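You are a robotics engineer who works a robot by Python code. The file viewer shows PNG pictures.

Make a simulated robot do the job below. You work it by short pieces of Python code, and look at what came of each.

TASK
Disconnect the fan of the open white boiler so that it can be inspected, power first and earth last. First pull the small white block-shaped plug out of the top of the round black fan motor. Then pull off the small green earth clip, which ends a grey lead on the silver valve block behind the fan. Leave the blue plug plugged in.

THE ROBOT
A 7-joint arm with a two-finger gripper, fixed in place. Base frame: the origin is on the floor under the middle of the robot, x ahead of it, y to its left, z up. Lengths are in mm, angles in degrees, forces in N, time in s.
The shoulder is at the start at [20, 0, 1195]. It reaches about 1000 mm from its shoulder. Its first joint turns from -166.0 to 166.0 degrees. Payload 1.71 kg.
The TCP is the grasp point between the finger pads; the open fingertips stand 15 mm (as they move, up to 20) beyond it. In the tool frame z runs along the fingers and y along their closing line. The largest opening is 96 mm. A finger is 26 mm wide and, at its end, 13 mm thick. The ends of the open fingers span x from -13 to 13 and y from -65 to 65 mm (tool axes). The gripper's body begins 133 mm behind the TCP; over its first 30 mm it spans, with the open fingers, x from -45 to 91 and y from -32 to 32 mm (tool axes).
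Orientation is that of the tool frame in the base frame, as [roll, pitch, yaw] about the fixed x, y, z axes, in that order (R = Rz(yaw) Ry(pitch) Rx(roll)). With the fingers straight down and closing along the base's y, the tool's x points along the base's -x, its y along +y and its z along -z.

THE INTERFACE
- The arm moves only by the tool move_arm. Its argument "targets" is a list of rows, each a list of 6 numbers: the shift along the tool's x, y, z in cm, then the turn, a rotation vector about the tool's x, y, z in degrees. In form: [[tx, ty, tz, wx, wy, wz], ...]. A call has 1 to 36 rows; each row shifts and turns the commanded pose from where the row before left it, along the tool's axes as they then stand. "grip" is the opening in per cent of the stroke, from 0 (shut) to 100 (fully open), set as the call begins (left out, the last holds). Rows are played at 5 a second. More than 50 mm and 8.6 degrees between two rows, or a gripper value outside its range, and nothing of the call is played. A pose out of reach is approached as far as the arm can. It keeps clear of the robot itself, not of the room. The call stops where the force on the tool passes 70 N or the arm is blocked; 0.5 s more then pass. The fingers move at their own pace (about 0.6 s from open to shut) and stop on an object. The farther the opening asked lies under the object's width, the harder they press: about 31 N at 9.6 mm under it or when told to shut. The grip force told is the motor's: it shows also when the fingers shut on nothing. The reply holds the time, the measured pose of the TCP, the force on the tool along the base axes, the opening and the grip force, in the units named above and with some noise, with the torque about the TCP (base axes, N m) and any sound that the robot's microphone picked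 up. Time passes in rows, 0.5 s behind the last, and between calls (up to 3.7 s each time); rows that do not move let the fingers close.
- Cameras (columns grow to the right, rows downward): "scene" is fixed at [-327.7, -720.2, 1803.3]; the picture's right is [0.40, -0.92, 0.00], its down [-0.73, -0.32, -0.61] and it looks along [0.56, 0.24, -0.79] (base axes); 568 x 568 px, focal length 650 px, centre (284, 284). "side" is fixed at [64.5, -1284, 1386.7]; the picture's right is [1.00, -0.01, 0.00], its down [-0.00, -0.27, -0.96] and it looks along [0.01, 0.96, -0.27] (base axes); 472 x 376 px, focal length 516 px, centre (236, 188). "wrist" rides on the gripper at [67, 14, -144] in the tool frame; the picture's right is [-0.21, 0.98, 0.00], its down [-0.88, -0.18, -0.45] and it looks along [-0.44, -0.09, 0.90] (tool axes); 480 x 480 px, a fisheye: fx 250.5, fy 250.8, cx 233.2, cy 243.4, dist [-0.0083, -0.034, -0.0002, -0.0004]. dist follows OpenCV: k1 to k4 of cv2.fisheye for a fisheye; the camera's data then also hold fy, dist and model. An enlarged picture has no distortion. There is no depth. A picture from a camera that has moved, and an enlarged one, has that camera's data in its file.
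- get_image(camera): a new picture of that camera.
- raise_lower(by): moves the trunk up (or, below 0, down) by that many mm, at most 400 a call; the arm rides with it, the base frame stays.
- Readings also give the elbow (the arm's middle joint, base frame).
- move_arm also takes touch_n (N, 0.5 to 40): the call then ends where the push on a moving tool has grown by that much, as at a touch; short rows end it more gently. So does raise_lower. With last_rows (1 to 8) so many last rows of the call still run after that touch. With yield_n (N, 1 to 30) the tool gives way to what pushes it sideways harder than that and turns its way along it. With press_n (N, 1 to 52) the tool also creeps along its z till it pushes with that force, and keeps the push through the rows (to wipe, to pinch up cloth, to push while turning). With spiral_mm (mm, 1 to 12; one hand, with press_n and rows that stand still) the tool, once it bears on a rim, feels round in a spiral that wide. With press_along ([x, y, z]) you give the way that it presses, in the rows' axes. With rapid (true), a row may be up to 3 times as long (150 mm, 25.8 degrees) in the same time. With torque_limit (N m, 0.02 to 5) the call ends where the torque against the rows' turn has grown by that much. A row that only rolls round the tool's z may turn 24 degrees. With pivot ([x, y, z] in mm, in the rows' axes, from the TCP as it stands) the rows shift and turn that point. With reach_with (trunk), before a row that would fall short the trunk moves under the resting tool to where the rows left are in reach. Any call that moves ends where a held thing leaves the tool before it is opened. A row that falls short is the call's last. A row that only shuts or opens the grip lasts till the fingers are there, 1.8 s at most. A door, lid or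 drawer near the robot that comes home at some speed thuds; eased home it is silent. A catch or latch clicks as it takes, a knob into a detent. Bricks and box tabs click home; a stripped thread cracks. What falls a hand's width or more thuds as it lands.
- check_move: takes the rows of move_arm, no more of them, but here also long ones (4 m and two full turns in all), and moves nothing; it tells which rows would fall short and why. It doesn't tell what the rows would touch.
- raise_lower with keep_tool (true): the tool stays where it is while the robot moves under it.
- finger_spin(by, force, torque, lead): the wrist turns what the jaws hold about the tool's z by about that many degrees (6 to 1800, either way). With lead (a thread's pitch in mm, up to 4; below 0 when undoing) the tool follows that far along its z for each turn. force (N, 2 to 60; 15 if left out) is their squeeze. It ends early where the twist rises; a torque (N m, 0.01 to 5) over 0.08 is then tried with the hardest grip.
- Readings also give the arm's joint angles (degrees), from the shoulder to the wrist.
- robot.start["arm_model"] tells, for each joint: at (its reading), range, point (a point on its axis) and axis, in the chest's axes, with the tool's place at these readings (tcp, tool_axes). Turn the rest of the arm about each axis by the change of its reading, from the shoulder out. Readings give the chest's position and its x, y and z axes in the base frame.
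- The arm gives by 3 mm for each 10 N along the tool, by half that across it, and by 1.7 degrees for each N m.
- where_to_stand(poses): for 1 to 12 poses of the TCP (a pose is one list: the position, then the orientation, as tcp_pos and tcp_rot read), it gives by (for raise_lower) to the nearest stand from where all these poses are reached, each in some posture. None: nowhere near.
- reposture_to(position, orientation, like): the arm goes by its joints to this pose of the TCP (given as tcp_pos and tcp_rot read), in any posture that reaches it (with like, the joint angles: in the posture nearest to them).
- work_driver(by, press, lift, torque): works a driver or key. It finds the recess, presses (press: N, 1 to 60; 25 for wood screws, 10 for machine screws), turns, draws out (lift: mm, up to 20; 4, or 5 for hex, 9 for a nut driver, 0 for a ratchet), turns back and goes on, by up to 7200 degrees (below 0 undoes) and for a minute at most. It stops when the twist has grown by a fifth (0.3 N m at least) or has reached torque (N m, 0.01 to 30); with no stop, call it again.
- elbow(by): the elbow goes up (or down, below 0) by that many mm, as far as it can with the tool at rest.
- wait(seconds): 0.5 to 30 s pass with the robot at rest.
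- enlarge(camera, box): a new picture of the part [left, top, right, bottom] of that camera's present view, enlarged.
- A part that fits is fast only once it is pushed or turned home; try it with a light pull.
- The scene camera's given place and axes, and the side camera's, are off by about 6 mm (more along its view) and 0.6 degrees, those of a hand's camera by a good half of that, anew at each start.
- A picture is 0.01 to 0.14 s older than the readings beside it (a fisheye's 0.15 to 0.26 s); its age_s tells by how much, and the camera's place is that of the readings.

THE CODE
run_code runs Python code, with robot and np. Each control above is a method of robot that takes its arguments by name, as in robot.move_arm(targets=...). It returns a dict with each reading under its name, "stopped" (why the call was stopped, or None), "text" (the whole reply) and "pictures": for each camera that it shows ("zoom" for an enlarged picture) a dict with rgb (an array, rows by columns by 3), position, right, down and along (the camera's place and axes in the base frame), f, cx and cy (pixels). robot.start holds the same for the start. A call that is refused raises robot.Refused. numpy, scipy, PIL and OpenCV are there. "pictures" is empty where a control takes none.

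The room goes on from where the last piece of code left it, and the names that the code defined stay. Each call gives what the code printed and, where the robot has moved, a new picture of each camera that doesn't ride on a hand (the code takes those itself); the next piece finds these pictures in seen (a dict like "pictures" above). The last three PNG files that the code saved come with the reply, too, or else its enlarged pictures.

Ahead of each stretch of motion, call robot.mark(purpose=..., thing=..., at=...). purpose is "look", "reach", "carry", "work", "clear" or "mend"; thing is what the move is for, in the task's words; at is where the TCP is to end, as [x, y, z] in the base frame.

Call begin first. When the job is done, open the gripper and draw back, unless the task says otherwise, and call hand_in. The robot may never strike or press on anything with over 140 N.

Request:
begin()

```text
The code runs in /workdir/runs/start0.
time: 0.0
tcp_pos: [290.7, -324.3, 1329.1]
tcp_rot: [-179.9, 0.0, 179.9]
contact_force: [0.3, -0.3, 0.2]
moment: [-0.02, -0.03, 0.0]
grip_width: 95.8
grasp_force: 0.1
joint angles: [47.4, 4.2, -6.0, 93.1, 1.2, 82.2, -53.4]
elbow: [58.8, -49.5, 1593.1]
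trunk travel left (down, up): [-275.0, 111.0]
chest position: [19.6, -0.9, 1195.3]
chest axes: [[0.9999, -0.0005, -0.0165], [0.0005, 1.0, 0.0], [0.0165, 0.0, 0.9999]]
at 0 s; pictures: scene, side
```

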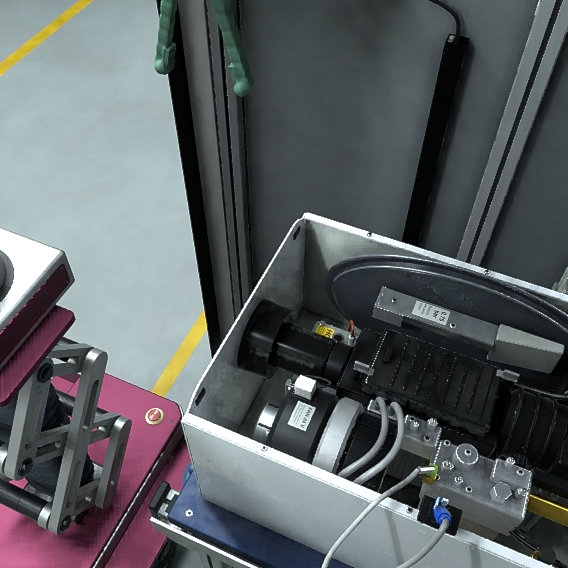

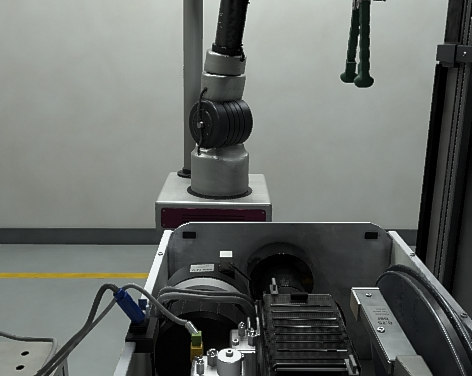

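```python
from PIL import Image
import json
print({k:(v if k!='pictures' else list(v.keys())) for k,v in robot.start.items()})
def save(p,name):
    Image.fromarray(p['rgb']).save(name)
a=robot.enlarge(camera='scene',box=[245,345,365,465]); save(a['pictures']['zoom'],'a.png'); A=a['pictures']['zoom']
b=robot.enlarge(camera='scene',box=[385,425,495,535]); save(b['pictures']['zoom'],'b.png'); B=b['pictures']['zoom']
c=robot.enlarge(camera='side',box=[150,230,290,370]); save(c['pictures']['zoom'],'c.png'); C=c['pictures']['zoom']
for p in (A,B,C): print({k:v for k,v in p.items() if k!='rgb'}, p['rgb'].shape)
```

```text
{'stopped': None, 'text': 'time: 0.0\ntcp_pos: [290.7, -324.3, 1329.1]\ntcp_rot: [-179.9, 0.0, 179.9]\ncontact_force: [0.3, -0.3, 0.2]\nmoment: [-0.02, -0.03, 0.0]\ngrip_width: 95.8\ngrasp_force: 0.1\njoint angles: [47.4, 4.2, -6.0, 93.1, 1.2, 82.2, -53.4]\nelbow: [58.8, -49.5, 1593.1]\ntrunk travel left (down, up): [-275.0, 111.0]\nchest position: [19.6, -0.9, 1195.3]\nchest axes: [[0.9999, -0.0005, -0.0165], [0.0005, 1.0, 0.0], [0.0165, 0.0, 0.9999]]', 'time': 0.0, 'tcp_pos': [290.7, -324.3, 1329.1], 'tcp_rot': [-179.9, 0.0, 179.9], 'contact_force': [0.3, -0.3, 0.2], 'moment': [-0.02, -0.03, 0.0], 'grip_width': 95.8, 'grasp_force': 0.1, 'joint angles': [47.4, 4.2, -6.0, 93.1, 1.2, 82.2, -53.4], 'elbow': [58.8, -49.5, 1593.1], 'trunk travel left (down, up)': [-275.0, 111.0], 'chest position': [19.6, -0.9, 1195.3], 'chest axes': [[0.9999, -0.0005, -0.0165], [0.0005, 1.0, 0.0], [0.0165, 0.0, 0.9999]], 'pictures': ['scene', 'wrist', 'side'], 'arm_model': {'at': [47.36, 4.15, -5.98, 93.05, 1.2, 82.21, -53.45], 'range': [[-164.0, 164.0], [-84.0, 118.0], [-147.0, 147.0], [2.0, 147.0], [-164.0, 164.0], [-115.0, 115.0], [-172.0, 172.0]], 'point': [[3.0, 0.0, -168.9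], [0.2, 0.0, 0.5], [4.2, -6.4, 121.0], [36.3, -52.2, 399.8], [102.9, -141.9, 425.7], [239.2, -324.6, 399.2], [241.5, -324.7, 329.3]], 'axis': [[0.0165, 0.0, -0.9999], [0.7356, 0.6773, 0.0121], [0.0326, -0.0533, 0.998], [0.802, 0.5972, 0.0057], [0.5938, -0.7963, -0.1152], [0.8032, 0.5951, 0.0264], [0.0335, -0.0008, -0.9994]], 'slides': [False, False, False, False, False, False, False], 'tcp': [247.8, -324.8, 142.4], 'tool_axes': [[-0.9994, 0.0006, -0.0335], [0.0006, 1.0, -0.0008], [0.0335, -0.0008, -0.9994]]}}
{'position': array([-327.7, -720.2, 1803.3]), 'right': array([ 0.4021, -0.9156,  0.    ]), 'down': array([-0.727 , -0.3193, -0.6079]), 'along': array([ 0.5566,  0.2444, -0.794 ]), 'f': 3079.3, 'cx': 184.6, 'cy': -288.7, 'age_s': 0.029} (568, 568, 3)
{'position': array([-327.7, -720.2, 1803.3]), 'right': array([ 0.4021, -0.9156,  0.    ]), 'down': array([-0.727 , -0.3193, -0.6079]), 'along': array([ 0.5566,  0.2444, -0.794 ]), 'f': 3359.2, 'cx': -521.5, 'cy': -728.1, 'age_s': 0.029} (568, 568, 3)
{'position': array([   64.5, -1284. ,  1386.7]), 'right': array([ 1.    , -0.0089,  0.    ]), 'down': array([-0.0024, -0.27  , -0.9629]), 'along': array([ 0.0085,  0.9628, -0.27  ]), 'f': 1387.2, 'cx': 279.0, 'cy': -112.8, 'age_s': 0.044} (376, 472, 3)
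at 0 s; pictures: a.png, b.png, c.png
```

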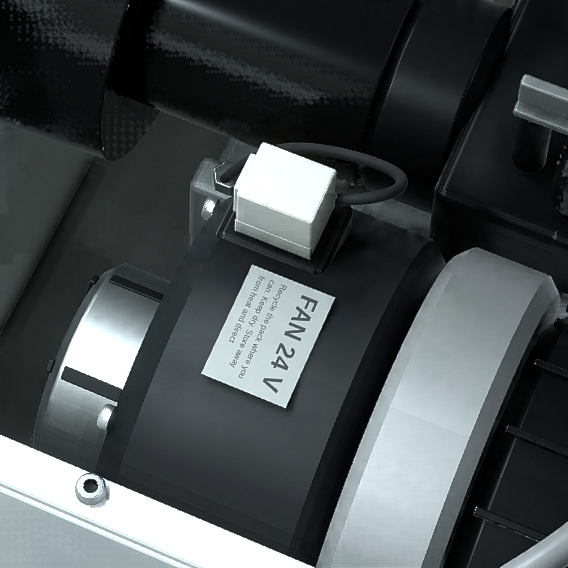

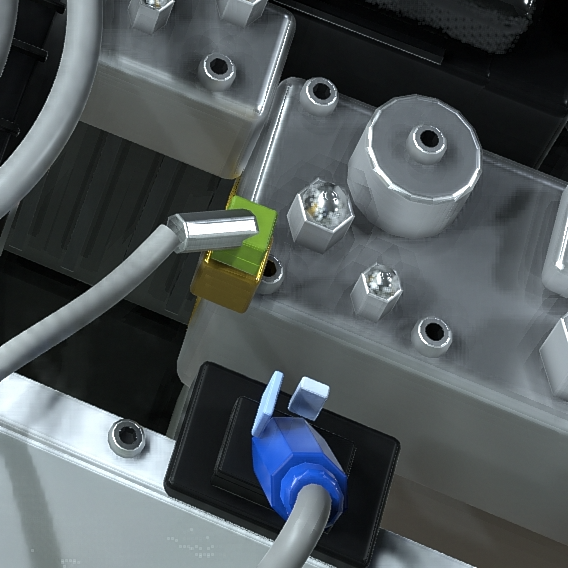

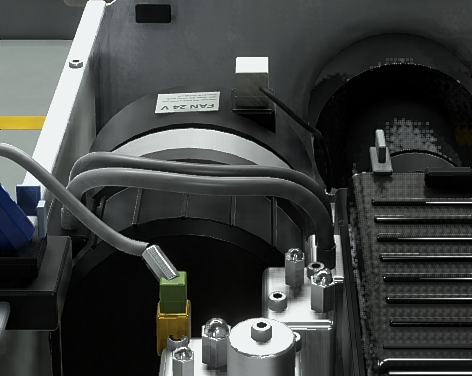

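```python
d=robot.enlarge(camera='side',box=[205,238,255,278]); D=d['pictures']['zoom']; save(D,'d.png')
e=robot.enlarge(camera='side',box=[170,315,230,363]); E=e['pictures']['zoom']; save(E,'e.png')
w=robot.get_image(camera='wrist'); W0=w['pictures']['wrist']; save(W0,'w.png')
for p in (D,E,W0): print({k:v for k,v in p.items() if k!='rgb'}, p['rgb'].shape)
```

```text
{'position': array([   64.5, -1284. ,  1386.7]), 'right': array([ 1.    , -0.0089,  0.    ]), 'down': array([-0.0024, -0.27  , -0.9629]), 'along': array([ 0.0085,  0.9628, -0.27  ]), 'f': 4855.3, 'cx': 292.4, 'cy': -470.0, 'age_s': 0.044} (376, 472, 3)
{'position': array([   64.5, -1284. ,  1386.7]), 'right': array([ 1.    , -0.0089,  0.    ]), 'down': array([-0.0024, -0.27  , -0.9629]), 'along': array([ 0.0085,  0.9628, -0.27  ]), 'f': 4046.1, 'cx': 518.0, 'cy': -994.8, 'age_s': 0.044} (376, 472, 3)
{'position': array([ 224.1, -309.7, 1472.4]), 'right': array([ 2.071e-01,  9.783e-01, -9.000e-04]), 'down': array([ 0.8761, -0.1849,  0.4453]), 'along': array([ 0.4354, -0.093 , -0.8954]), 'f': 250.5, 'cx': 233.2, 'cy': 243.4, 'fy': 250.8, 'dist': array([-0.0083, -0.034 , -0.0002, -0.0004]), 'model': 'fisheye', 'age_s': 0.25} (480, 480, 3)
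at 0 s; pictures: d.png, e.png, w.png
```

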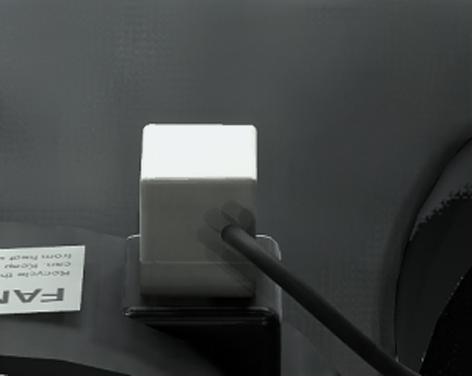

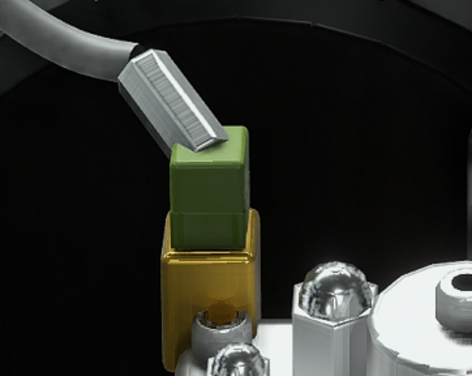

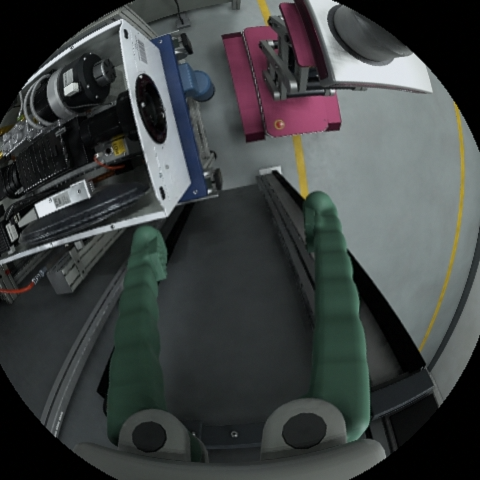

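```python
import cv2
from scipy.spatial.transform import Rotation as Ro
np.set_printoptions(precision=1,suppress=True)
def ray(p,u,v):
    if p.get('model')=='fisheye':
        K=np.array([[p['f'],0,p['cx']],[0,p['fy'],p['cy']],[0,0,1]])
        x,y=cv2.fisheye.undistortPoints(np.array([[[u,v]]],float),K,np.array(p['dist']))[0,0]
    else:
        x=(u-p['cx'])/p['f'];y=(v-p['cy'])/p['f']
    d=x*np.array(p['right'])+y*np.array(p['down'])+np.array(p['along'])
    return np.array(p['position'],float),d/np.linalg.norm(d)
def tri(*obs):
    M=np.zeros((3,3));b=np.zeros(3);rs=[]
    for p,u,v in obs:
        o,d=ray(p,u,v);P=np.eye(3)-np.outer(d,d);M+=P;b+=P@o;rs.append((o,P))
    X=np.linalg.solve(M,b)
    return X,np.array([np.linalg.norm(P@(X-o)) for o,P in rs])
def proj(p,X):
    d=np.array(X)-p['position'];c=np.array([d@p['right'],d@p['down'],d@p['along']])
    if p.get('model')=='fisheye':
        K=np.array([[p['f'],0,p['cx']],[0,p['fy'],p['cy']],[0,0,1]])
        return cv2.fisheye.distortPoints(np.array([[c[:2]/c[2]]]),K,np.array(p['dist']))[0,0]
    return np.array([p['cx']+p['f']*c[0]/c[2],p['cy']+p['f']*c[1]/c[2]])
def atz(p,u,v,z):
    o,d=ray(p,u,v);return o+d*(z-o[2])/d[2]
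print('plug')
for a_,d_ in [((262,143),(256,125)),((337,170),(257,179)),((311,221),(140,179)),((235,192),(143,125)),((309,259),(141,297))]:
    print(tri((A,*a_),(D,*d_)))
print('clip')
for a_,d_ in [((232,196),(248,127)),((277,210),(245,163)),((262,256),(171,165)),((257,277),(172,249)),((245,313),(163,372))]:
    print(tri((B,*a_),(E,*d_)))
print('ferrule end',tri((B,175,233),(E,135,60)), tri((B,255,224),(E,210,145)))
f=robot.enlarge(camera='wrist',box=[20,30,140,150]); F=f['pictures']['zoom']; save(F,'f.png')
g=robot.enlarge(camera='scene',box=[300,380,488,568]); G=g['pictures']['zoom']; save(G,'g.png')
h=robot.enlarge(camera='side',box=[0,200,220,376]); H=h['pictures']['zoom']; save(H,'h.png')
```

```text
plug
(array([  59.1, -574.1, 1086.4]), array([7., 7.]))
(array([  59.3, -595.4, 1086.5]), array([6.9, 6.9]))
(array([  41.8, -595. , 1086.8]), array([6.3, 6.3]))
(array([  41.8, -573.4, 1086.6]), array([6.4, 6.4]))
(array([  41.5, -595.2, 1067. ]), array([6.7, 6.7]))
clip
(array([  23.4, -755.9, 1063.6]), array([6.9, 6.9]))
(array([  23.7, -766.3, 1064.2]), array([6.6, 6.6]))
(array([  12.6, -765.9, 1063.5]), array([7.1, 7.1]))
(array([  12.7, -767.1, 1050.6]), array([6.8, 6.8]))
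(array([  11.4, -768.2, 1031.1]), array([6.4, 6.4]))
ferrule end (array([   6.5, -746.2, 1069.5]), array([6.4, 6.4])) (array([  18.3, -762.5, 1064.8]), array([6.7, 6.7]))
at 0 s; pictures: f.png, g.png, h.png
```

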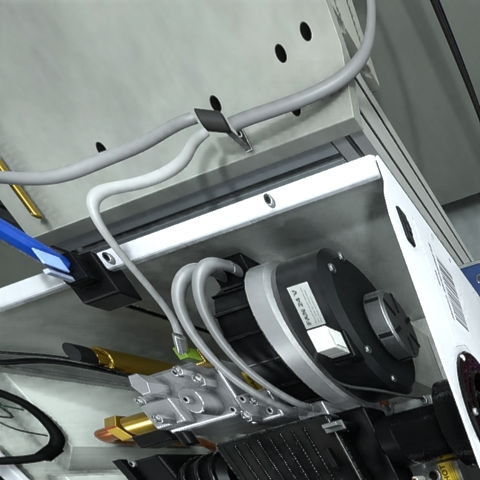

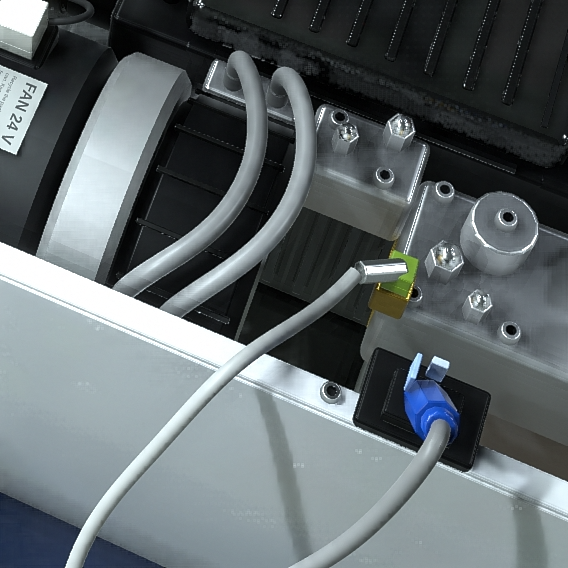

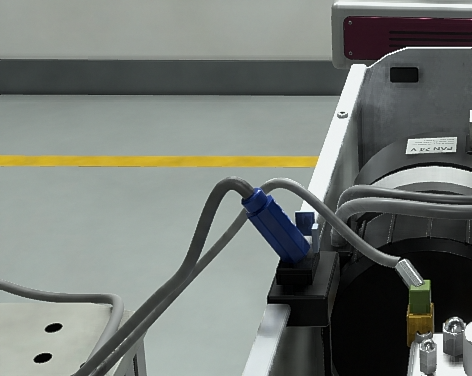

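```python
i=robot.enlarge(camera='scene',box=[140,0,270,130]); I=i['pictures']['zoom']; save(I,'i.png')
j=robot.enlarge(camera='side',box=[310,20,400,92]); J=j['pictures']['zoom']; save(J,'j.png')
k=robot.enlarge(camera='wrist',box=[110,150,370,410]); Kp=k['pictures']['zoom']; save(Kp,'k.png')
def pose(r): return np.array(r['tcp_pos'],float),Ro.from_euler('xyz',r['tcp_rot'],degrees=True).as_matrix()
P0,R0=pose(robot.start)
for s in (-1,1):
    X=P0+R0@np.array([0,s*54.5,8.5])
    print(X,proj(I,X),proj(J,X),proj(Kp,X))
```

```text
[ 290.6 -378.8 1320.7] [405.  311.4] [274.5 328.3] [118.8 164. ]
[ 290.8 -269.8 1320.5] [ 73.8 223.1] [202.9 307. ] [331.7 123.1]
at 0 s; pictures: i.png, j.png, k.png
```

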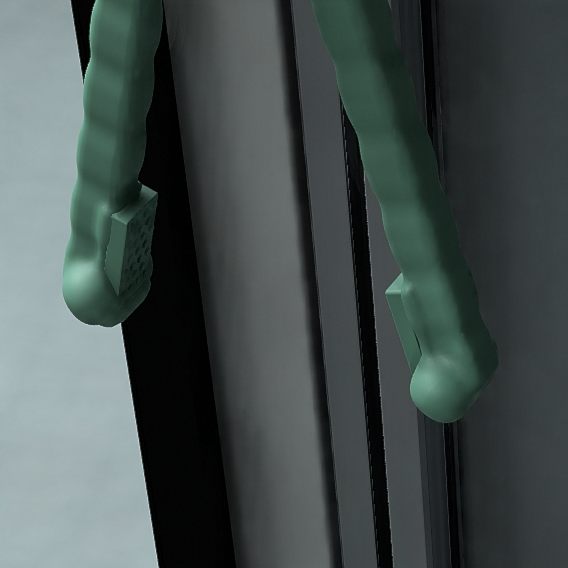

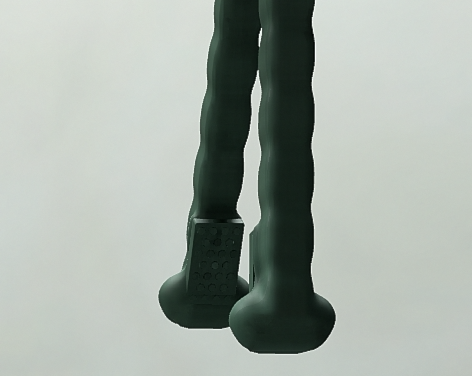

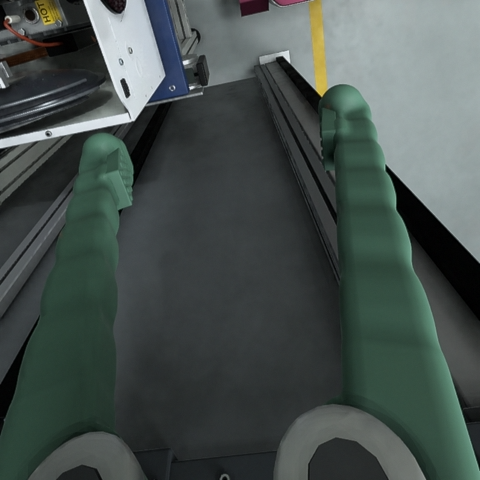

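```python
from scipy.optimize import least_squares
def camkind(p):
    pos=np.array(p['position'])
    if np.linalg.norm(pos-[-327.7,-720.2,1803.3])<1: return 'scene'
    if np.linalg.norm(pos-[64.5,-1284,1386.7])<1: return 'side'
    return 'wrist'
WC=np.array([W0['right'],W0['down'],W0['along']]).T
def corr(p,cal):
    k=camkind(p);e=cal[k];q=dict(p)
    Rc=np.array([p['right'],p['down'],p['along']]).T
    q['position']=np.array(p['position'])+Rc@e[:3]
    Rn=Rc@Ro.from_rotvec(np.radians(e[3:])).as_matrix()
    q['right'],q['down'],q['along']=Rn.T
    return q
SIG={'scene':np.array([6,6,10,.6,.6,.6]),'side':np.array([6,6,10,.6,.6,.6]),'wrist':np.array([3,3,4,.35,.35,.35])}
def bundle(pts,known=[],s_mm=0.5):
    names=list(pts);X0=[tri(*pts[n])[0] for n in names]
    def res(x):
        cal={k:x[6*i:6*i+6] for i,k in enumerate(SIG)}
        r=[cal[k]/SIG[k] for k in SIG]
        for i,n in enumerate(names):
            X=x[18+3*i:21+3*i]
            for p,u,v in pts[n]:
                q=corr(p,cal);dist=np.linalg.norm(X-q['position'])
                r.append((proj(q,X)-[u,v])*dist/p['f']/(s_mm+dist*0.0005))
        for p,u,v,X,s in known:
            q=corr(p,cal);dist=np.linalg.norm(X-q['position'])
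            r.append((proj(q,X)-[u,v])*dist/p['f']/s)
        return np.concatenate(r)
    s=least_squares(res,np.concatenate([np.zeros(18)]+X0))
    cov=np.linalg.inv(s.jac.T@s.jac);sd=np.sqrt(np.diag(cov))
    cal={k:s.x[6*i:6*i+6] for i,k in enumerate(SIG)}
    out={n:s.x[18+3*i:21+3*i] for i,n in enumerate(names)}
    for i,n in enumerate(names): print(n,out[n],sd[18+3*i:21+3*i])
    for k in cal: print(k,np.round(cal[k],2).tolist())
    print('cost',s.cost,len(s.fun))
    return cal,out
pts={'p++':[(A,262,143),(D,256,125),(F,341,353)],'p+-':[(A,337,170),(D,257,179),(F,319,356)],'p--':[(A,311,221),(D,140,179),(F,310,333)],'p-+':[(A,235,192),(D,143,125),(F,332,328)],
'c++':[(B,232,196),(E,248,127)],'c+-':[(B,277,210),(E,245,163)],'c--':[(B,262,256),(E,171,165)],
'screw1':[(A,90,487),(H,342,113),(F,270,199)],
'screw2':[(B,127,436),(F,108,257)],
'cyl':[(B,428,138),(C,261,326),(F,186,398)]}
known=[]
for s,(a_,b_,c_) in {-1:((453,380),(282,323),(106,157)),1:((107,287),(205,300),(345,109))}.items():
    X=P0+R0@np.array([0,s*57,8.0])
    known+=[(I,*a_,X,2.),(J,*b_,X,2.),(Kp,*c_,X,2.)]
cal,out=bundle(pts,known)

def rows_to(P,R,wps,step=40,ang=7.5,ease=True):
    """rows through waypoints [(pos,Rmat)], smooth speed"""
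    from scipy.spatial.transform import Slerp
    Ps=[np.array(P,float)]+[np.array(w[0],float) for w in wps];Rs=[R]+[w[1] for w in wps]
    L=[0]
    for i in range(len(wps)):
        L.append(L[-1]+max(np.linalg.norm(Ps[i+1]-Ps[i])/step,np.degrees(Ro.from_matrix(Rs[i].T@Rs[i+1]).magnitude())/ang,1e-6))
    L=np.array(L);n=int(np.ceil(L[-1]))
    w=np.ones(n)
    if ease and n>=2:
        w=np.concatenate([[.4,.8],np.ones(max(int(np.ceil(L[-1]-2.2)),0)),[.7,.3]])
    s=np.cumsum(w)/w.sum()*L[-1];s[-1]=L[-1]
    sl=Slerp(L,Ro.from_matrix(np.array(Rs)));rows=[];p,r=Ps[0],Rs[0]
    for t in s:
        t=min(t,L[-1]);pn=np.array([np.interp(t,L,[q[k] for q in Ps]) for k in range(3)]);rn=sl(t).as_matrix()
        rows.append(list(r.T@(pn-p)/10)+list(np.degrees(Ro.from_matrix(r.T@rn).as_rotvec())));p,r=pn,rn
    return [[float(x) for x in row] for row in rows]
def Rdown(yawx):
    c,s=np.cos(np.radians(yawx)),np.sin(np.radians(yawx))
    x=np.array([c,s,0]);z=np.array([0,0,-1.]);return np.array([x,np.cross(z,x),z]).T
pc=np.mean([out[k] for k in ('p++','p+-','p--','p-+')],0);print(pc)
rows=rows_to(P0,R0,[(pc+[0,0,85],Rdown(90))])
print(len(rows));print(robot.check_move(targets=rows)['text'])
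```

```text
p++ [  71.2 -559.1 1081.4] [2.1 2.4 2.6]
p+- [  69.9 -582.4 1083.9] [2.2 2.5 2.6]
p-- [  51.1 -580.6 1083.4] [2.2 2.5 2.7]
p-+ [  51.4 -556.8 1081.6] [2.2 2.4 2.7]
c++ [  32.4 -744.3 1061.2] [2.7 3.6 3.1]
c+- [  32.7 -754.9 1061.9] [2.7 3.7 3.2]
c-- [  21.4 -754.6 1061.1] [2.7 3.7 3.2]
screw1 [ -40.3 -557.9 1081.1] [2.6 2.6 2.9]
screw2 [ -39.5 -738.  1080.9] [2.9 3.5 3.1]
cyl [  64.2 -782.6 1060.5] [2.6 3.7 3.1]
scene [-5.34, -5.11, -2.63, 0.9, -0.28, -0.16]
side [-2.02, -3.34, 6.54, -0.37, 0.37, -0.52]
wrist [-0.96, 2.6, 3.64, 0.24, 0.4, -0.11]
cost 31.41015594064075 82
[  60.9 -569.7 1082.6]
14
every row is in reach
at 0 s; pictures: scene, side
```

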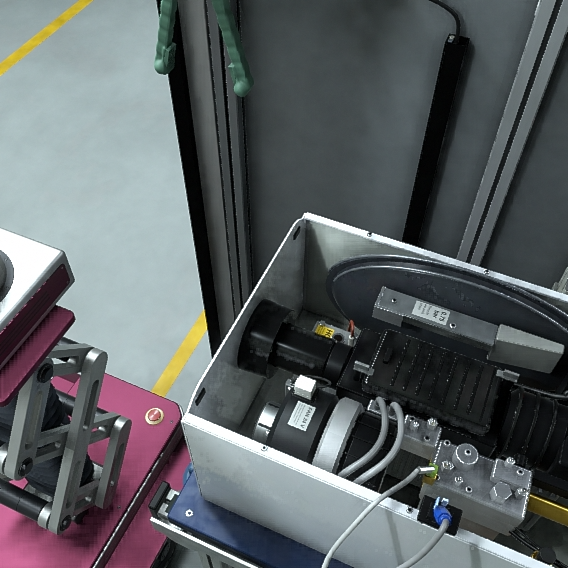

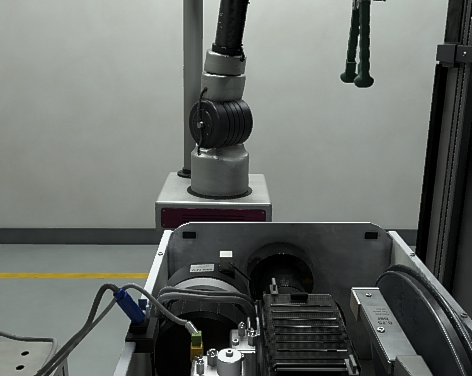

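```python
robot.mark(purpose='reach',thing='small white plug',at=[61,-570,1145])
cmdP,cmdR=np.array([61,-570,1145.]),Rdown(89)
r=robot.move_arm(targets=rows_to(P0,R0,[(cmdP,cmdR)]),grip=45)
print(r['text'])
W1=robot.get_image(camera='wrist')['pictures']['wrist'];save(W1,'w1.png')
u,v=proj(W1,pc);print(u,v)
Z1=robot.enlarge(camera='wrist',box=[int(u-60),int(v-70),int(u+60),int(v+50)])['pictures']['zoom'];save(Z1,'z1.png')
u,v=proj(W1,out['c++']);print(u,v)
Z1c=robot.enlarge(camera='wrist',box=[int(u-50),int(v-50),int(u+50),int(v+50)])['pictures']['zoom'];save(Z1c,'z1c.png')
```

```text
time: 3.9
tcp_pos: [63.0, -570.8, 1141.3]
tcp_rot: [179.9, -0.2, 89.3]
contact_force: [0.2, 0.5, 1.0]
moment: [-0.02, 0.04, -0.01]
grip_width: 42.8
grasp_force: 0.0
joint angles: [71.2, 35.3, -26.9, 82.6, 17.7, 66.4, -10.2]
elbow: [90.1, -251.2, 1504.5]
joints allow a turn about the tool's z of: [210.0, -220.0]
trunk travel left (down, up): [-275.0, 111.0]
chest position: [19.6, -0.9, 1195.3]
chest axes: [[0.9999, 0.0001, -0.0165], [-0.0001, 1.0, 0.0001], [0.0165, -0.0001, 0.9999]]
230.20288261950554 209.67760560546367
239.07988927034205 336.1541533713116
at 4 s; pictures: scene, side, w1.png, z1.png, z1c.png
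```

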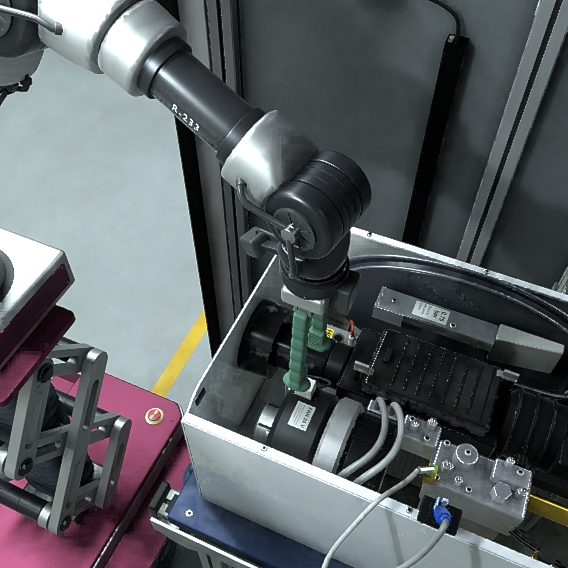

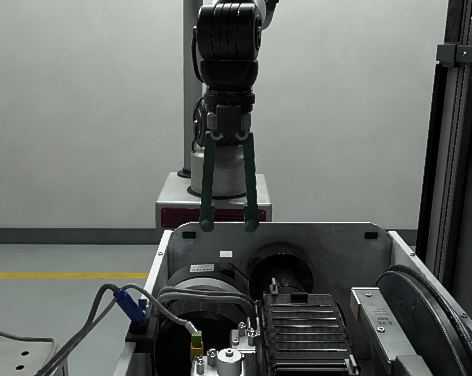

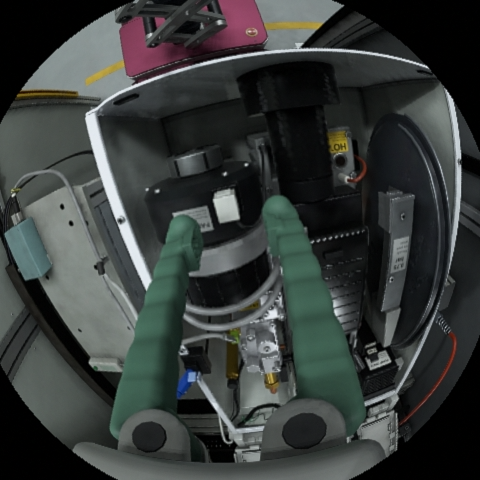

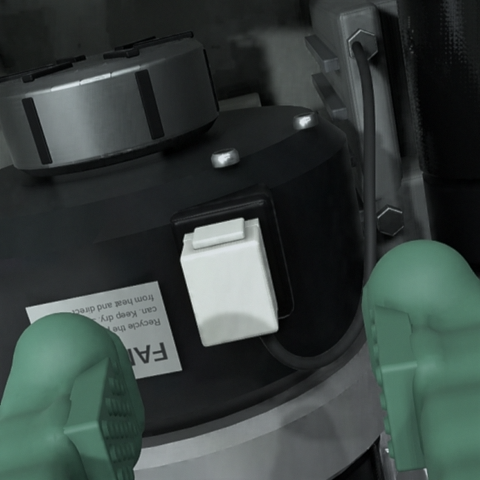

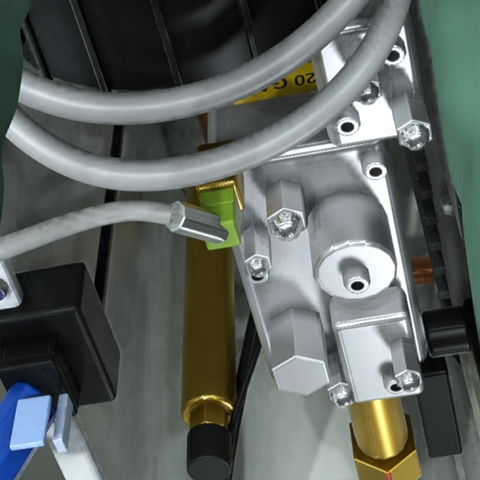

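```python
Z2=robot.enlarge(camera='wrist',box=[200,175,256,231])['pictures']['zoom'];save(Z2,'z2.png')
S2=robot.enlarge(camera='scene',box=[265,320,355,410])['pictures']['zoom'];save(S2,'s2.png')
T2=robot.enlarge(camera='side',box=[180,195,280,275])['pictures']['zoom'];save(T2,'t2.png')
print(W1['position'],Z1['position'],Z2['position'])
```

```text
[  78.1 -504.  1286.3] [  78.1 -504.  1286.3] [  78.1 -504.  1286.3]
at 4 s; pictures: z2.png, s2.png, t2.png
```

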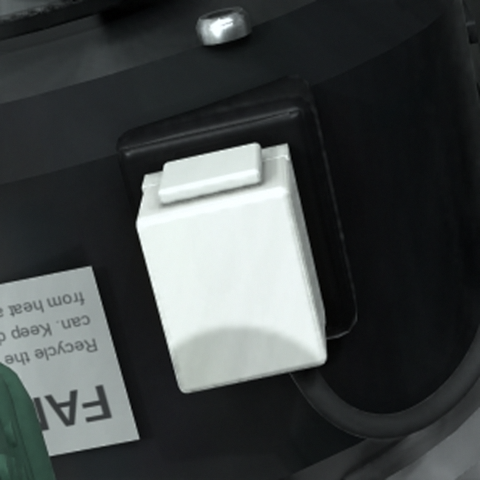

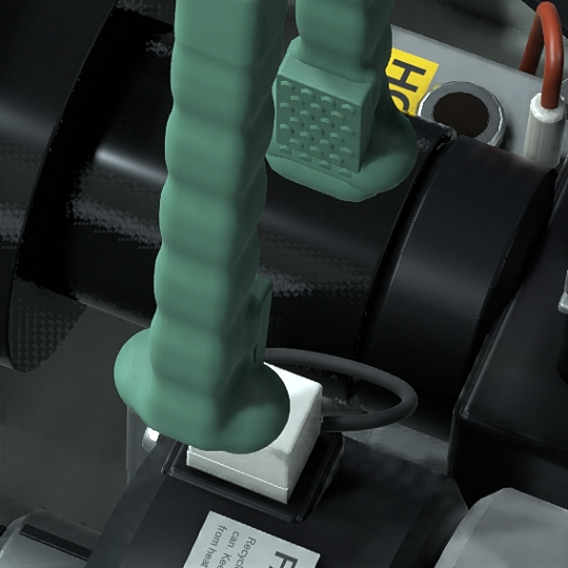

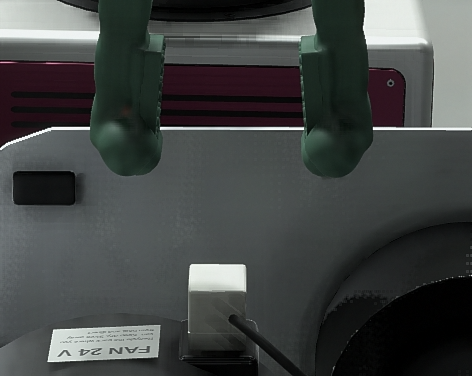

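```python
P1,R1=pose(r)
pts['p++']=[(A,262,143),(D,256,125),(Z2,289,190)]
pts['p+-']=[(A,337,170),(D,257,179),(Z2,327,362)]
pts['p--']=[(A,311,221),(D,140,179),(Z2,182,394)]
pts['p-+']=[(A,235,192),(D,143,125),(Z2,137,223)]
pts['c+-']=[(B,277,210),(E,245,163),(Z1c,239,243)]
pts['c--']=[(B,262,256),(E,171,165),(Z1c,207,249)]
pts['cyl']=[(B,428,138),(C,261,326),(F,186,398),(Z1c,356,285)]
pts['s3']=[(B,318,93),(Z1c,375,171)]
pts['s4']=[(B,218,68),(Z1c,347,127),(C,277,297)]
pts['lab--']=[(A,287,408),(T2,48,362)]
pts['lab+-']=[(A,336,297),(T2,158,358),(Z2,139,439)]
pts['lab++']=[(A,253,265),(T2,160,324),(Z2,92,266)]
known2=list(known)
for s,(a_,b_) in {-1:((202,390),(126,141)),1:((345,150),(336,141))}.items():
    X=P1+R1@np.array([0,s*33,11.0])
    known2+=[(S2,*a_,X,1.5),(T2,*b_,X,1.0)]
cal,out=bundle(pts,known2)
pc=np.mean([out[k] for k in ('p++','p+-','p--','p-+')],0);print(pc)
for p,u,v,X,s in known2: print(camkind(p),u,v,proj(corr(p,cal),X))
print(tri((corr(S2,cal),202,390),(corr(T2,cal),126,141)),tri((corr(S2,cal),345,150),(corr(T2,cal),336,141)),P1)
print('plug bottom',tri((corr(A,cal),309,259),(corr(D,cal),141,297)))
print('seam',tri((corr(A,cal),310,246),(corr(D,cal),140,261)))
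```

```text
p++ [  67.1 -560.9 1085.3] [0.7 0.9 1.1]
p+- [  67.2 -582.2 1085.3] [0.7 0.9 1.1]
p-- [  49.6 -582.2 1085.6] [0.7 0.9 1.1]
p-+ [  49.5 -560.7 1085.7] [0.7 0.9 1.1]
c++ [  31.7 -745.6 1063.2] [1.  1.4 1.4]
c+- [  31.8 -755.7 1063.4] [0.9 1.3 1.2]
c-- [  21.  -756.  1063.2] [0.9 1.3 1.2]
screw1 [ -39.9 -558.8 1081. ] [0.8 1.  1.1]
screw2 [ -39.5 -739.5 1081.8] [1.  1.3 1.3]
cyl [  64.2 -783.8 1062.1] [1.  1.3 1.2]
s3 [  77.2 -758.5 1040.1] [1.  1.5 1.6]
s4 [  71.2 -734.2 1043.9] [0.9 1.2 1.2]
lab-- [   6.7 -593.9 1066.9] [0.9 1.3 1.3]
lab+- [  40.3 -593.6 1068.4] [0.7 0.9 1.1]
lab++ [  40.3 -569.6 1068.7] [0.7 0.9 1.1]
scene [-4.94, -5.89, -3.94, 0.81, -0.29, -0.36]
side [0.75, -1.25, 7.96, -0.14, 0.07, -0.33]
wrist [0.33, 2.89, 4.55, 0.1, 0.05, -0.15]
cost 15.845291709322291 122
[  58.3 -571.5 1085.5]
scene 453 380 [451.9 380. ]
side 282 323 [280.2 323.4]
wrist 106 157 [109.9 160. ]
scene 107 287 [109.2 286.6]
side 205 300 [204.4 300.7]
wrist 345 109 [339.6 116.2]
scene 202 390 [198.6 400.6]
side 126 141 [125.4 140.9]
scene 345 150 [335.8 133. ]
side 336 141 [339.6 142. ]
(array([  31. , -570.5, 1130.8]), array([1., 1.])) (array([  93.9, -574.2, 1131.1]), array([1.1, 1.1])) [  63.  -570.8 1141.3]
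plug bottom (array([  49.6, -582.2, 1065.5]), array([0.1, 0.1]))
seam (array([  49.7, -582.1, 1071.7]), array([0.5, 0.5]))
at 4 s; pictures: none, as the robot has not moved
```

```python
cA,cZ1,cC,cD,cB,cE,cZ1c=[corr(p,cal) for p in (A,Z1,C,D,B,E,Z1c)]
print('anchor',tri((cA,228,175),(cZ1,362,45)))
def curve(p,uv,n=200):
    uv=np.array(uv,float);s=np.r_[0,np.cumsum(np.linalg.norm(np.diff(uv,axis=0),axis=1))]
    t=np.linspace(0,s[-1],n);return np.c_[np.interp(t,s,uv[:,0]),np.interp(t,s,uv[:,1])]
cz=curve(cZ1,[(262,335),(280,355),(305,364),(335,353),(358,325),(369,285),(371,230),(371,150),(367,90),(358,48)])
for uv in [(338,200),(365,198),(390,193),(402,182),(390,168),(360,156),(320,149),(290,147),(250,158),(228,178)]:
    res=[tri((cA,*uv),(cZ1,*q)) for q in cz];e=np.array([x[1][0] for x in res])
    idx=[i for i in range(len(e)) if e[i]<=e[max(i-1,0)] and e[i]<=e[min(i+1,len(e)-1)] and e[i]<1.5]
    print(uv,[(res[i][0],round(e[i],1)) for i in idx])
Z3=robot.enlarge(camera='wrist',box=[135,120,305,290])['pictures']['zoom'];save(Z3,'z3.png')
print('ferrule',tri((cB,175,233),(cE,135,62),(cZ1c,177,216)),tri((cB,255,224),(cE,210,145),(cZ1c,224,231)))
```

```text
anchor (array([ 104.7, -535.1,  988.9]), array([0., 0.]))
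(338, 200) [(array([  62.6, -584.8, 1078.7]), np.float64(0.1)), (array([  98.7, -572.7, 1010.9]), np.float64(0.0))]
(365, 198) [(array([  66.1, -591.1, 1078.6]), np.float64(0.0)), (array([  95.8, -581.8, 1023.3]), np.float64(0.1))]
(390, 193) [(array([  72.8, -596. , 1074.2]), np.float64(0.1)), (array([  92.2, -590.2, 1038.3]), np.float64(0.0))]
(402, 182) [(array([  84.3, -595.6, 1061.2]), np.float64(0.0)), (array([  86.3, -595.1, 1057.7]), np.float64(0.0))]
(390, 168) [(array([  77.7, -593.7, 1078. ]), np.float64(0.1)), (array([  87.8, -590.8, 1060. ]), np.float64(0.0))]
(360, 156) [(array([  69.9, -587.5, 1092.4]), np.float64(0.0)), (array([  92.6, -580.1, 1051.3]), np.float64(0.1))]
(320, 149) [(array([  64.3, -578.1, 1098.2]), np.float64(0.0)), (array([  96.3, -566.9, 1040.2]), np.float64(0.0))]
(290, 147) [(array([  99.1, -556.7, 1029.7]), np.float64(0.0))]
(250, 158) [(array([ 102.2, -543. , 1008.6]), np.float64(0.1))]
(228, 178) [(array([ 103.4, -535.6,  989.6]), np.float64(0.1))]
ferrule (array([  15.3, -735.8, 1067.8]), array([0.2, 1.1, 1.1])) (array([  27.1, -751.4, 1062.8]), array([1. , 1. , 1.2]))
at 4 s; pictures: z3.png
```

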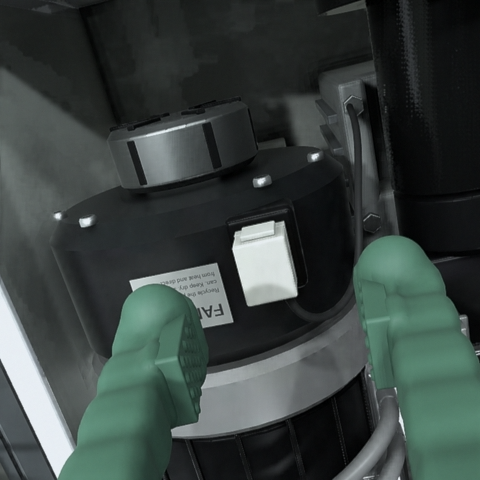

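```python
def go(wps,step=40,ang=7.5,ease=True,**kw):
    global r
    P,R=pose(r)
    r=robot.move_arm(targets=rows_to(P,R,wps,step,ang,ease),**kw)
    print({k:r[k] for k in ('stopped','time','tcp_pos','tcp_rot','contact_force','moment','grip_width','grasp_force')})
    for l in r['text'].split('\n'):
        if not any(l.startswith(s) for s in ('time','tcp_','contact_force','moment','grip_width','grasp_force','chest','trunk','elbow','joint')): print('  >',l)
    return r
robot.mark(purpose='reach',thing='small white plug',at=[58.3,-571.3,1090.5])
go([([58.3,-571.3,1115],Rdown(90)),([58.3,-571.3,1090.5],Rdown(90))],step=10,touch_n=6)
T3=robot.enlarge(camera='side',box=[190,215,270,279])['pictures']['zoom'];save(T3,'t3.png')
S3=robot.enlarge(camera='scene',box=[265,345,345,425])['pictures']['zoom'];save(S3,'s3.png')
Z4=robot.enlarge(camera='wrist',box=[160,170,310,320])['pictures']['zoom'];save(Z4,'z4.png')
```

```text
{'stopped': None, 'time': 6.5, 'tcp_pos': [55.5, -571.6, 1090.4], 'tcp_rot': [179.8, 0.1, 89.6], 'contact_force': [0.4, 0.2, -1.2], 'moment': [0.0, 0.01, 0.01], 'grip_width': 42.8, 'grasp_force': 0.0}
at 7 s; pictures: scene, side, t3.png, s3.png, z4.png
```

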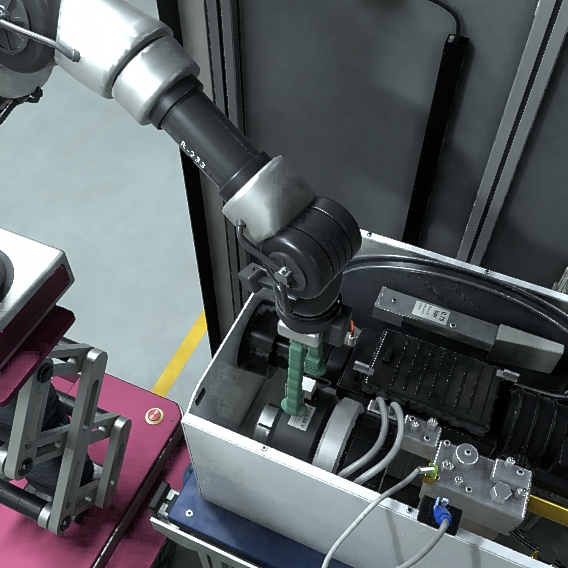

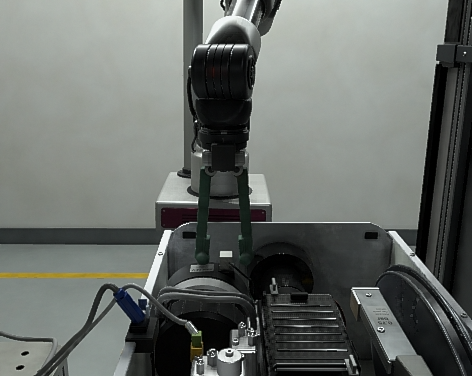

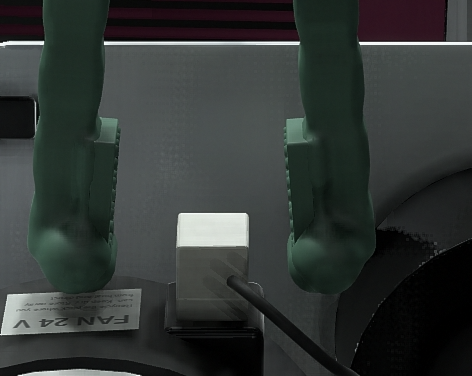

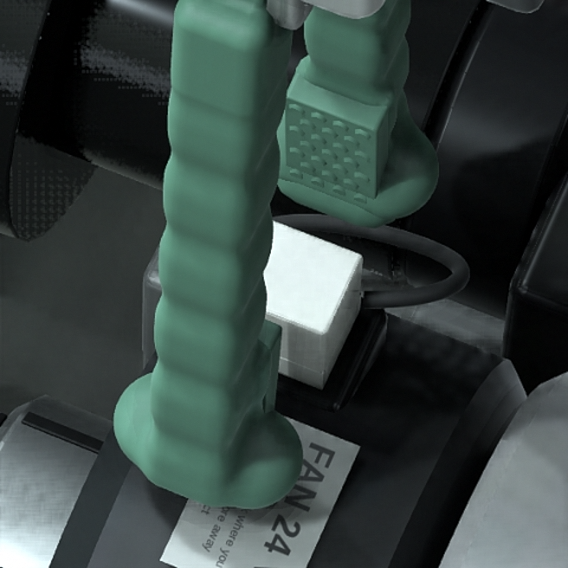

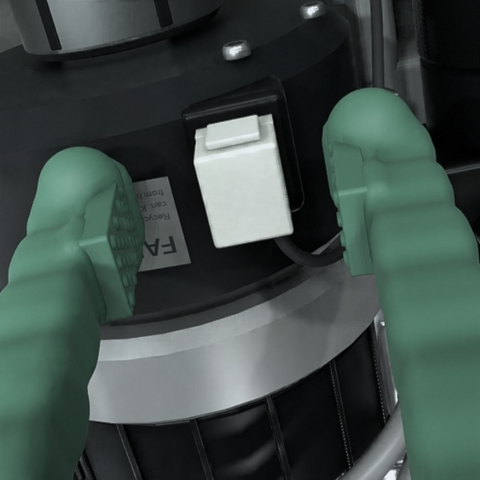

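```python
P,R=pose(r)
go([(P+[2.4,0.2,-1.3],Rdown(89.9))],ease=False,grip=30)
r=robot.move_arm(targets=[[0,0,0,0,0,0]],grip=0);print(r['text'])
T3=robot.enlarge(camera='side',box=[190,215,270,279])['pictures']['zoom'];save(T3,'t3.png')
Z4=robot.enlarge(camera='wrist',box=[160,170,310,320])['pictures']['zoom'];save(Z4,'z4.png')
```

```text
{'stopped': None, 'time': 7.3, 'tcp_pos': [57.7, -572.2, 1091.0], 'tcp_rot': [-179.7, -0.2, 90.0], 'contact_force': [-0.8, 0.2, 0.8], 'moment': [0.0, 0.0, 0.02], 'grip_width': 28.9, 'grasp_force': 0.0}
time: 7.9
tcp_pos: [59.2, -571.2, 1090.6]
tcp_rot: [-179.6, 0.0, 90.0]
contact_force: [0.3, -1.0, -0.4]
mean force: [-0.16, -0.05, -0.14]
moment: [-0.02, 0.01, 0.03]
grip_width: 18.1
grasp_force: 30.9
joint angles: [71.7, 38.1, -25.7, 86.9, 18.7, 59.3, -12.3]
elbow: [91.1, -265.7, 1492.5]
joints allow a turn about the tool's z of: [210.0, -220.0]
trunk travel left (down, up): [-275.0, 111.0]
chest position: [19.6, -1.0, 1195.3]
chest axes: [[0.9999, 0.0001, -0.0165], [-0.0001, 1.0, 0.0001], [0.0165, -0.0001, 0.9999]]
at 8 s; pictures: scene, side, t3.png, z4.png
```

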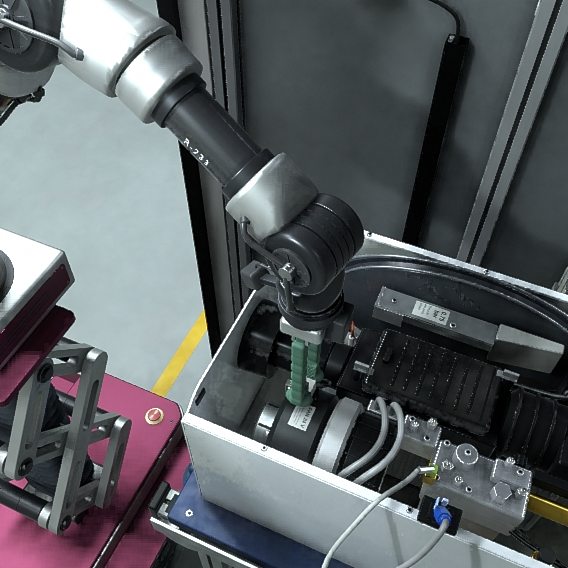

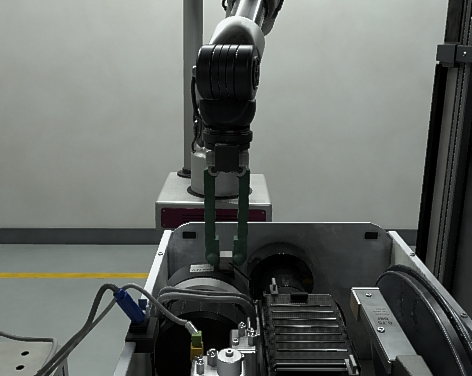

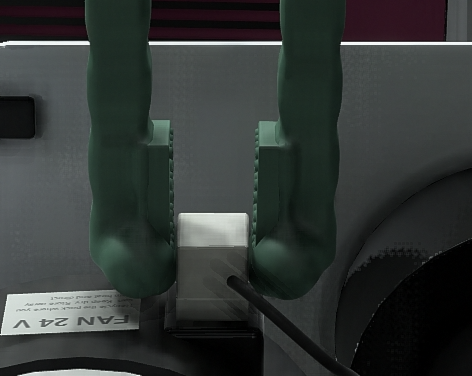

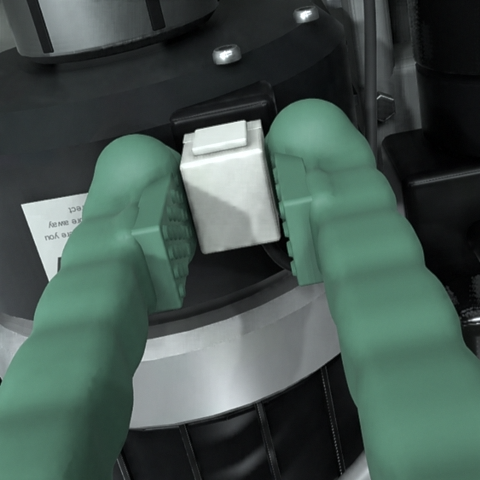

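```python
robot.mark(purpose='work',thing='small white plug',at=[58.6,-571.4,1108.5])
r=robot.move_arm(targets=[[0,0,-0.3,0,0,0]]*6,touch_n=28);print(r['text'])
T3=robot.enlarge(camera='side',box=[190,215,270,279])['pictures']['zoom'];save(T3,'t3.png')
S3=robot.enlarge(camera='scene',box=[265,345,345,425])['pictures']['zoom'];save(S3,'s3.png')
Z4=robot.enlarge(camera='wrist',box=[160,150,310,300])['pictures']['zoom'];save(Z4,'z4.png')
```

```text
time: 9.5
tcp_pos: [59.3, -572.1, 1110.9]
tcp_rot: [-179.6, -0.1, 90.0]
contact_force: [0.1, 0.1, -0.5]
moment: [0.0, -0.04, 0.0]
grip_width: 18.1
grasp_force: 0.1
joint angles: [71.4, 36.9, -26.2, 85.5, 18.1, 61.8, -11.7]
elbow: [91.9, -261.3, 1494.4]
joints allow a turn about the tool's z of: [210.0, -220.0]
trunk travel left (down, up): [-275.0, 111.0]
chest position: [19.5, -0.8, 1195.3]
chest axes: [[0.9999, 0.0001, -0.0164], [-0.0001, 1.0, 0.0], [0.0164, 0.0, 0.9999]]
heard: pop
at 10 s; pictures: scene, side, t3.png, s3.png, z4.png
```

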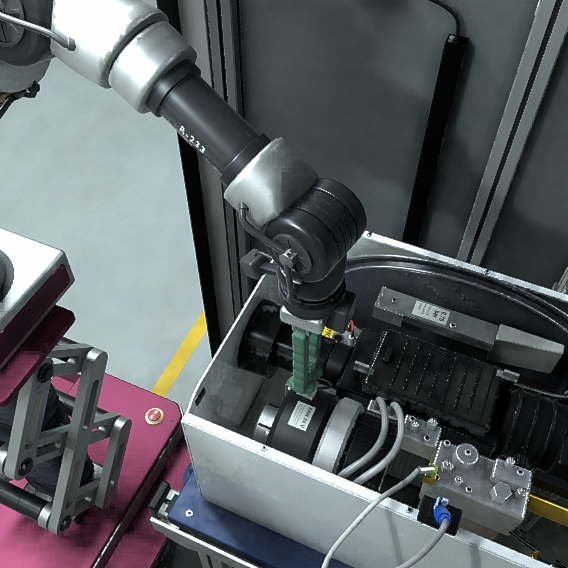

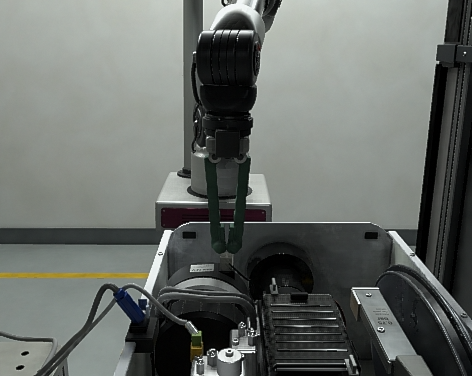

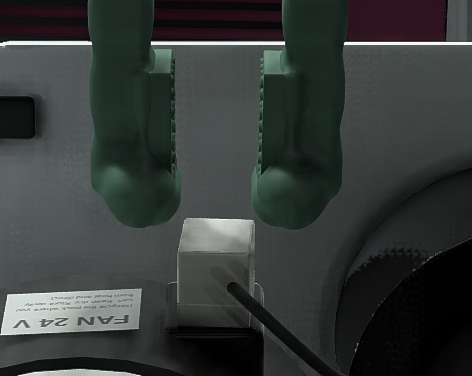

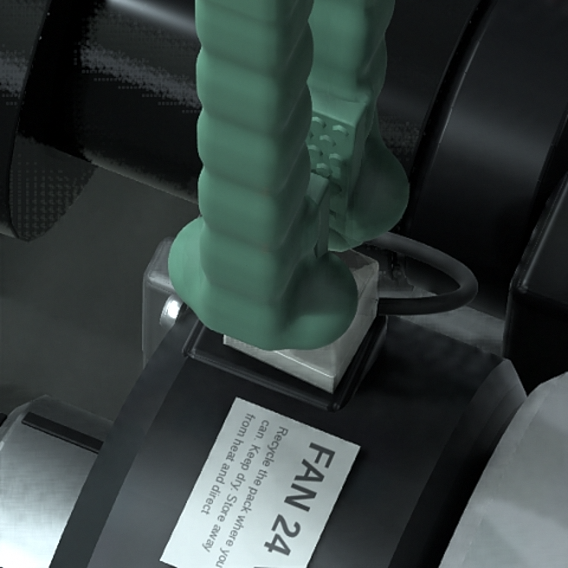

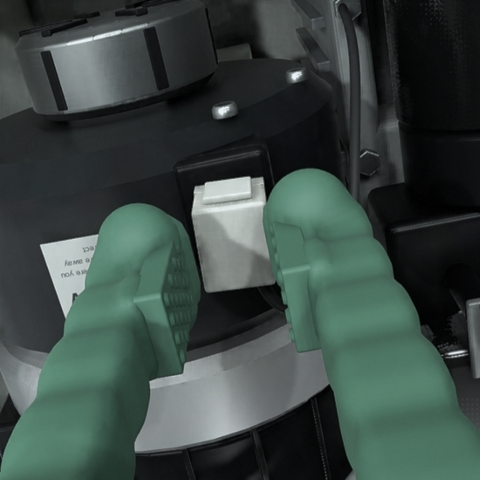

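```python
q=robot.enlarge(camera='side',box=[205,238,255,278]);D2=q['pictures']['zoom'];save(D2,'d2.png');print(q['text'])
A2=robot.enlarge(camera='scene',box=[275,360,335,420])['pictures']['zoom'];save(A2,'a2.png')
Z5=robot.enlarge(camera='wrist',box=[190,175,280,265])['pictures']['zoom'];save(Z5,'z5.png')
print(r['stopped'])
```

```text
9.40 times; it has an f, cx and cy of its own
None
at 10 s; pictures: d2.png, a2.png, z5.png
```

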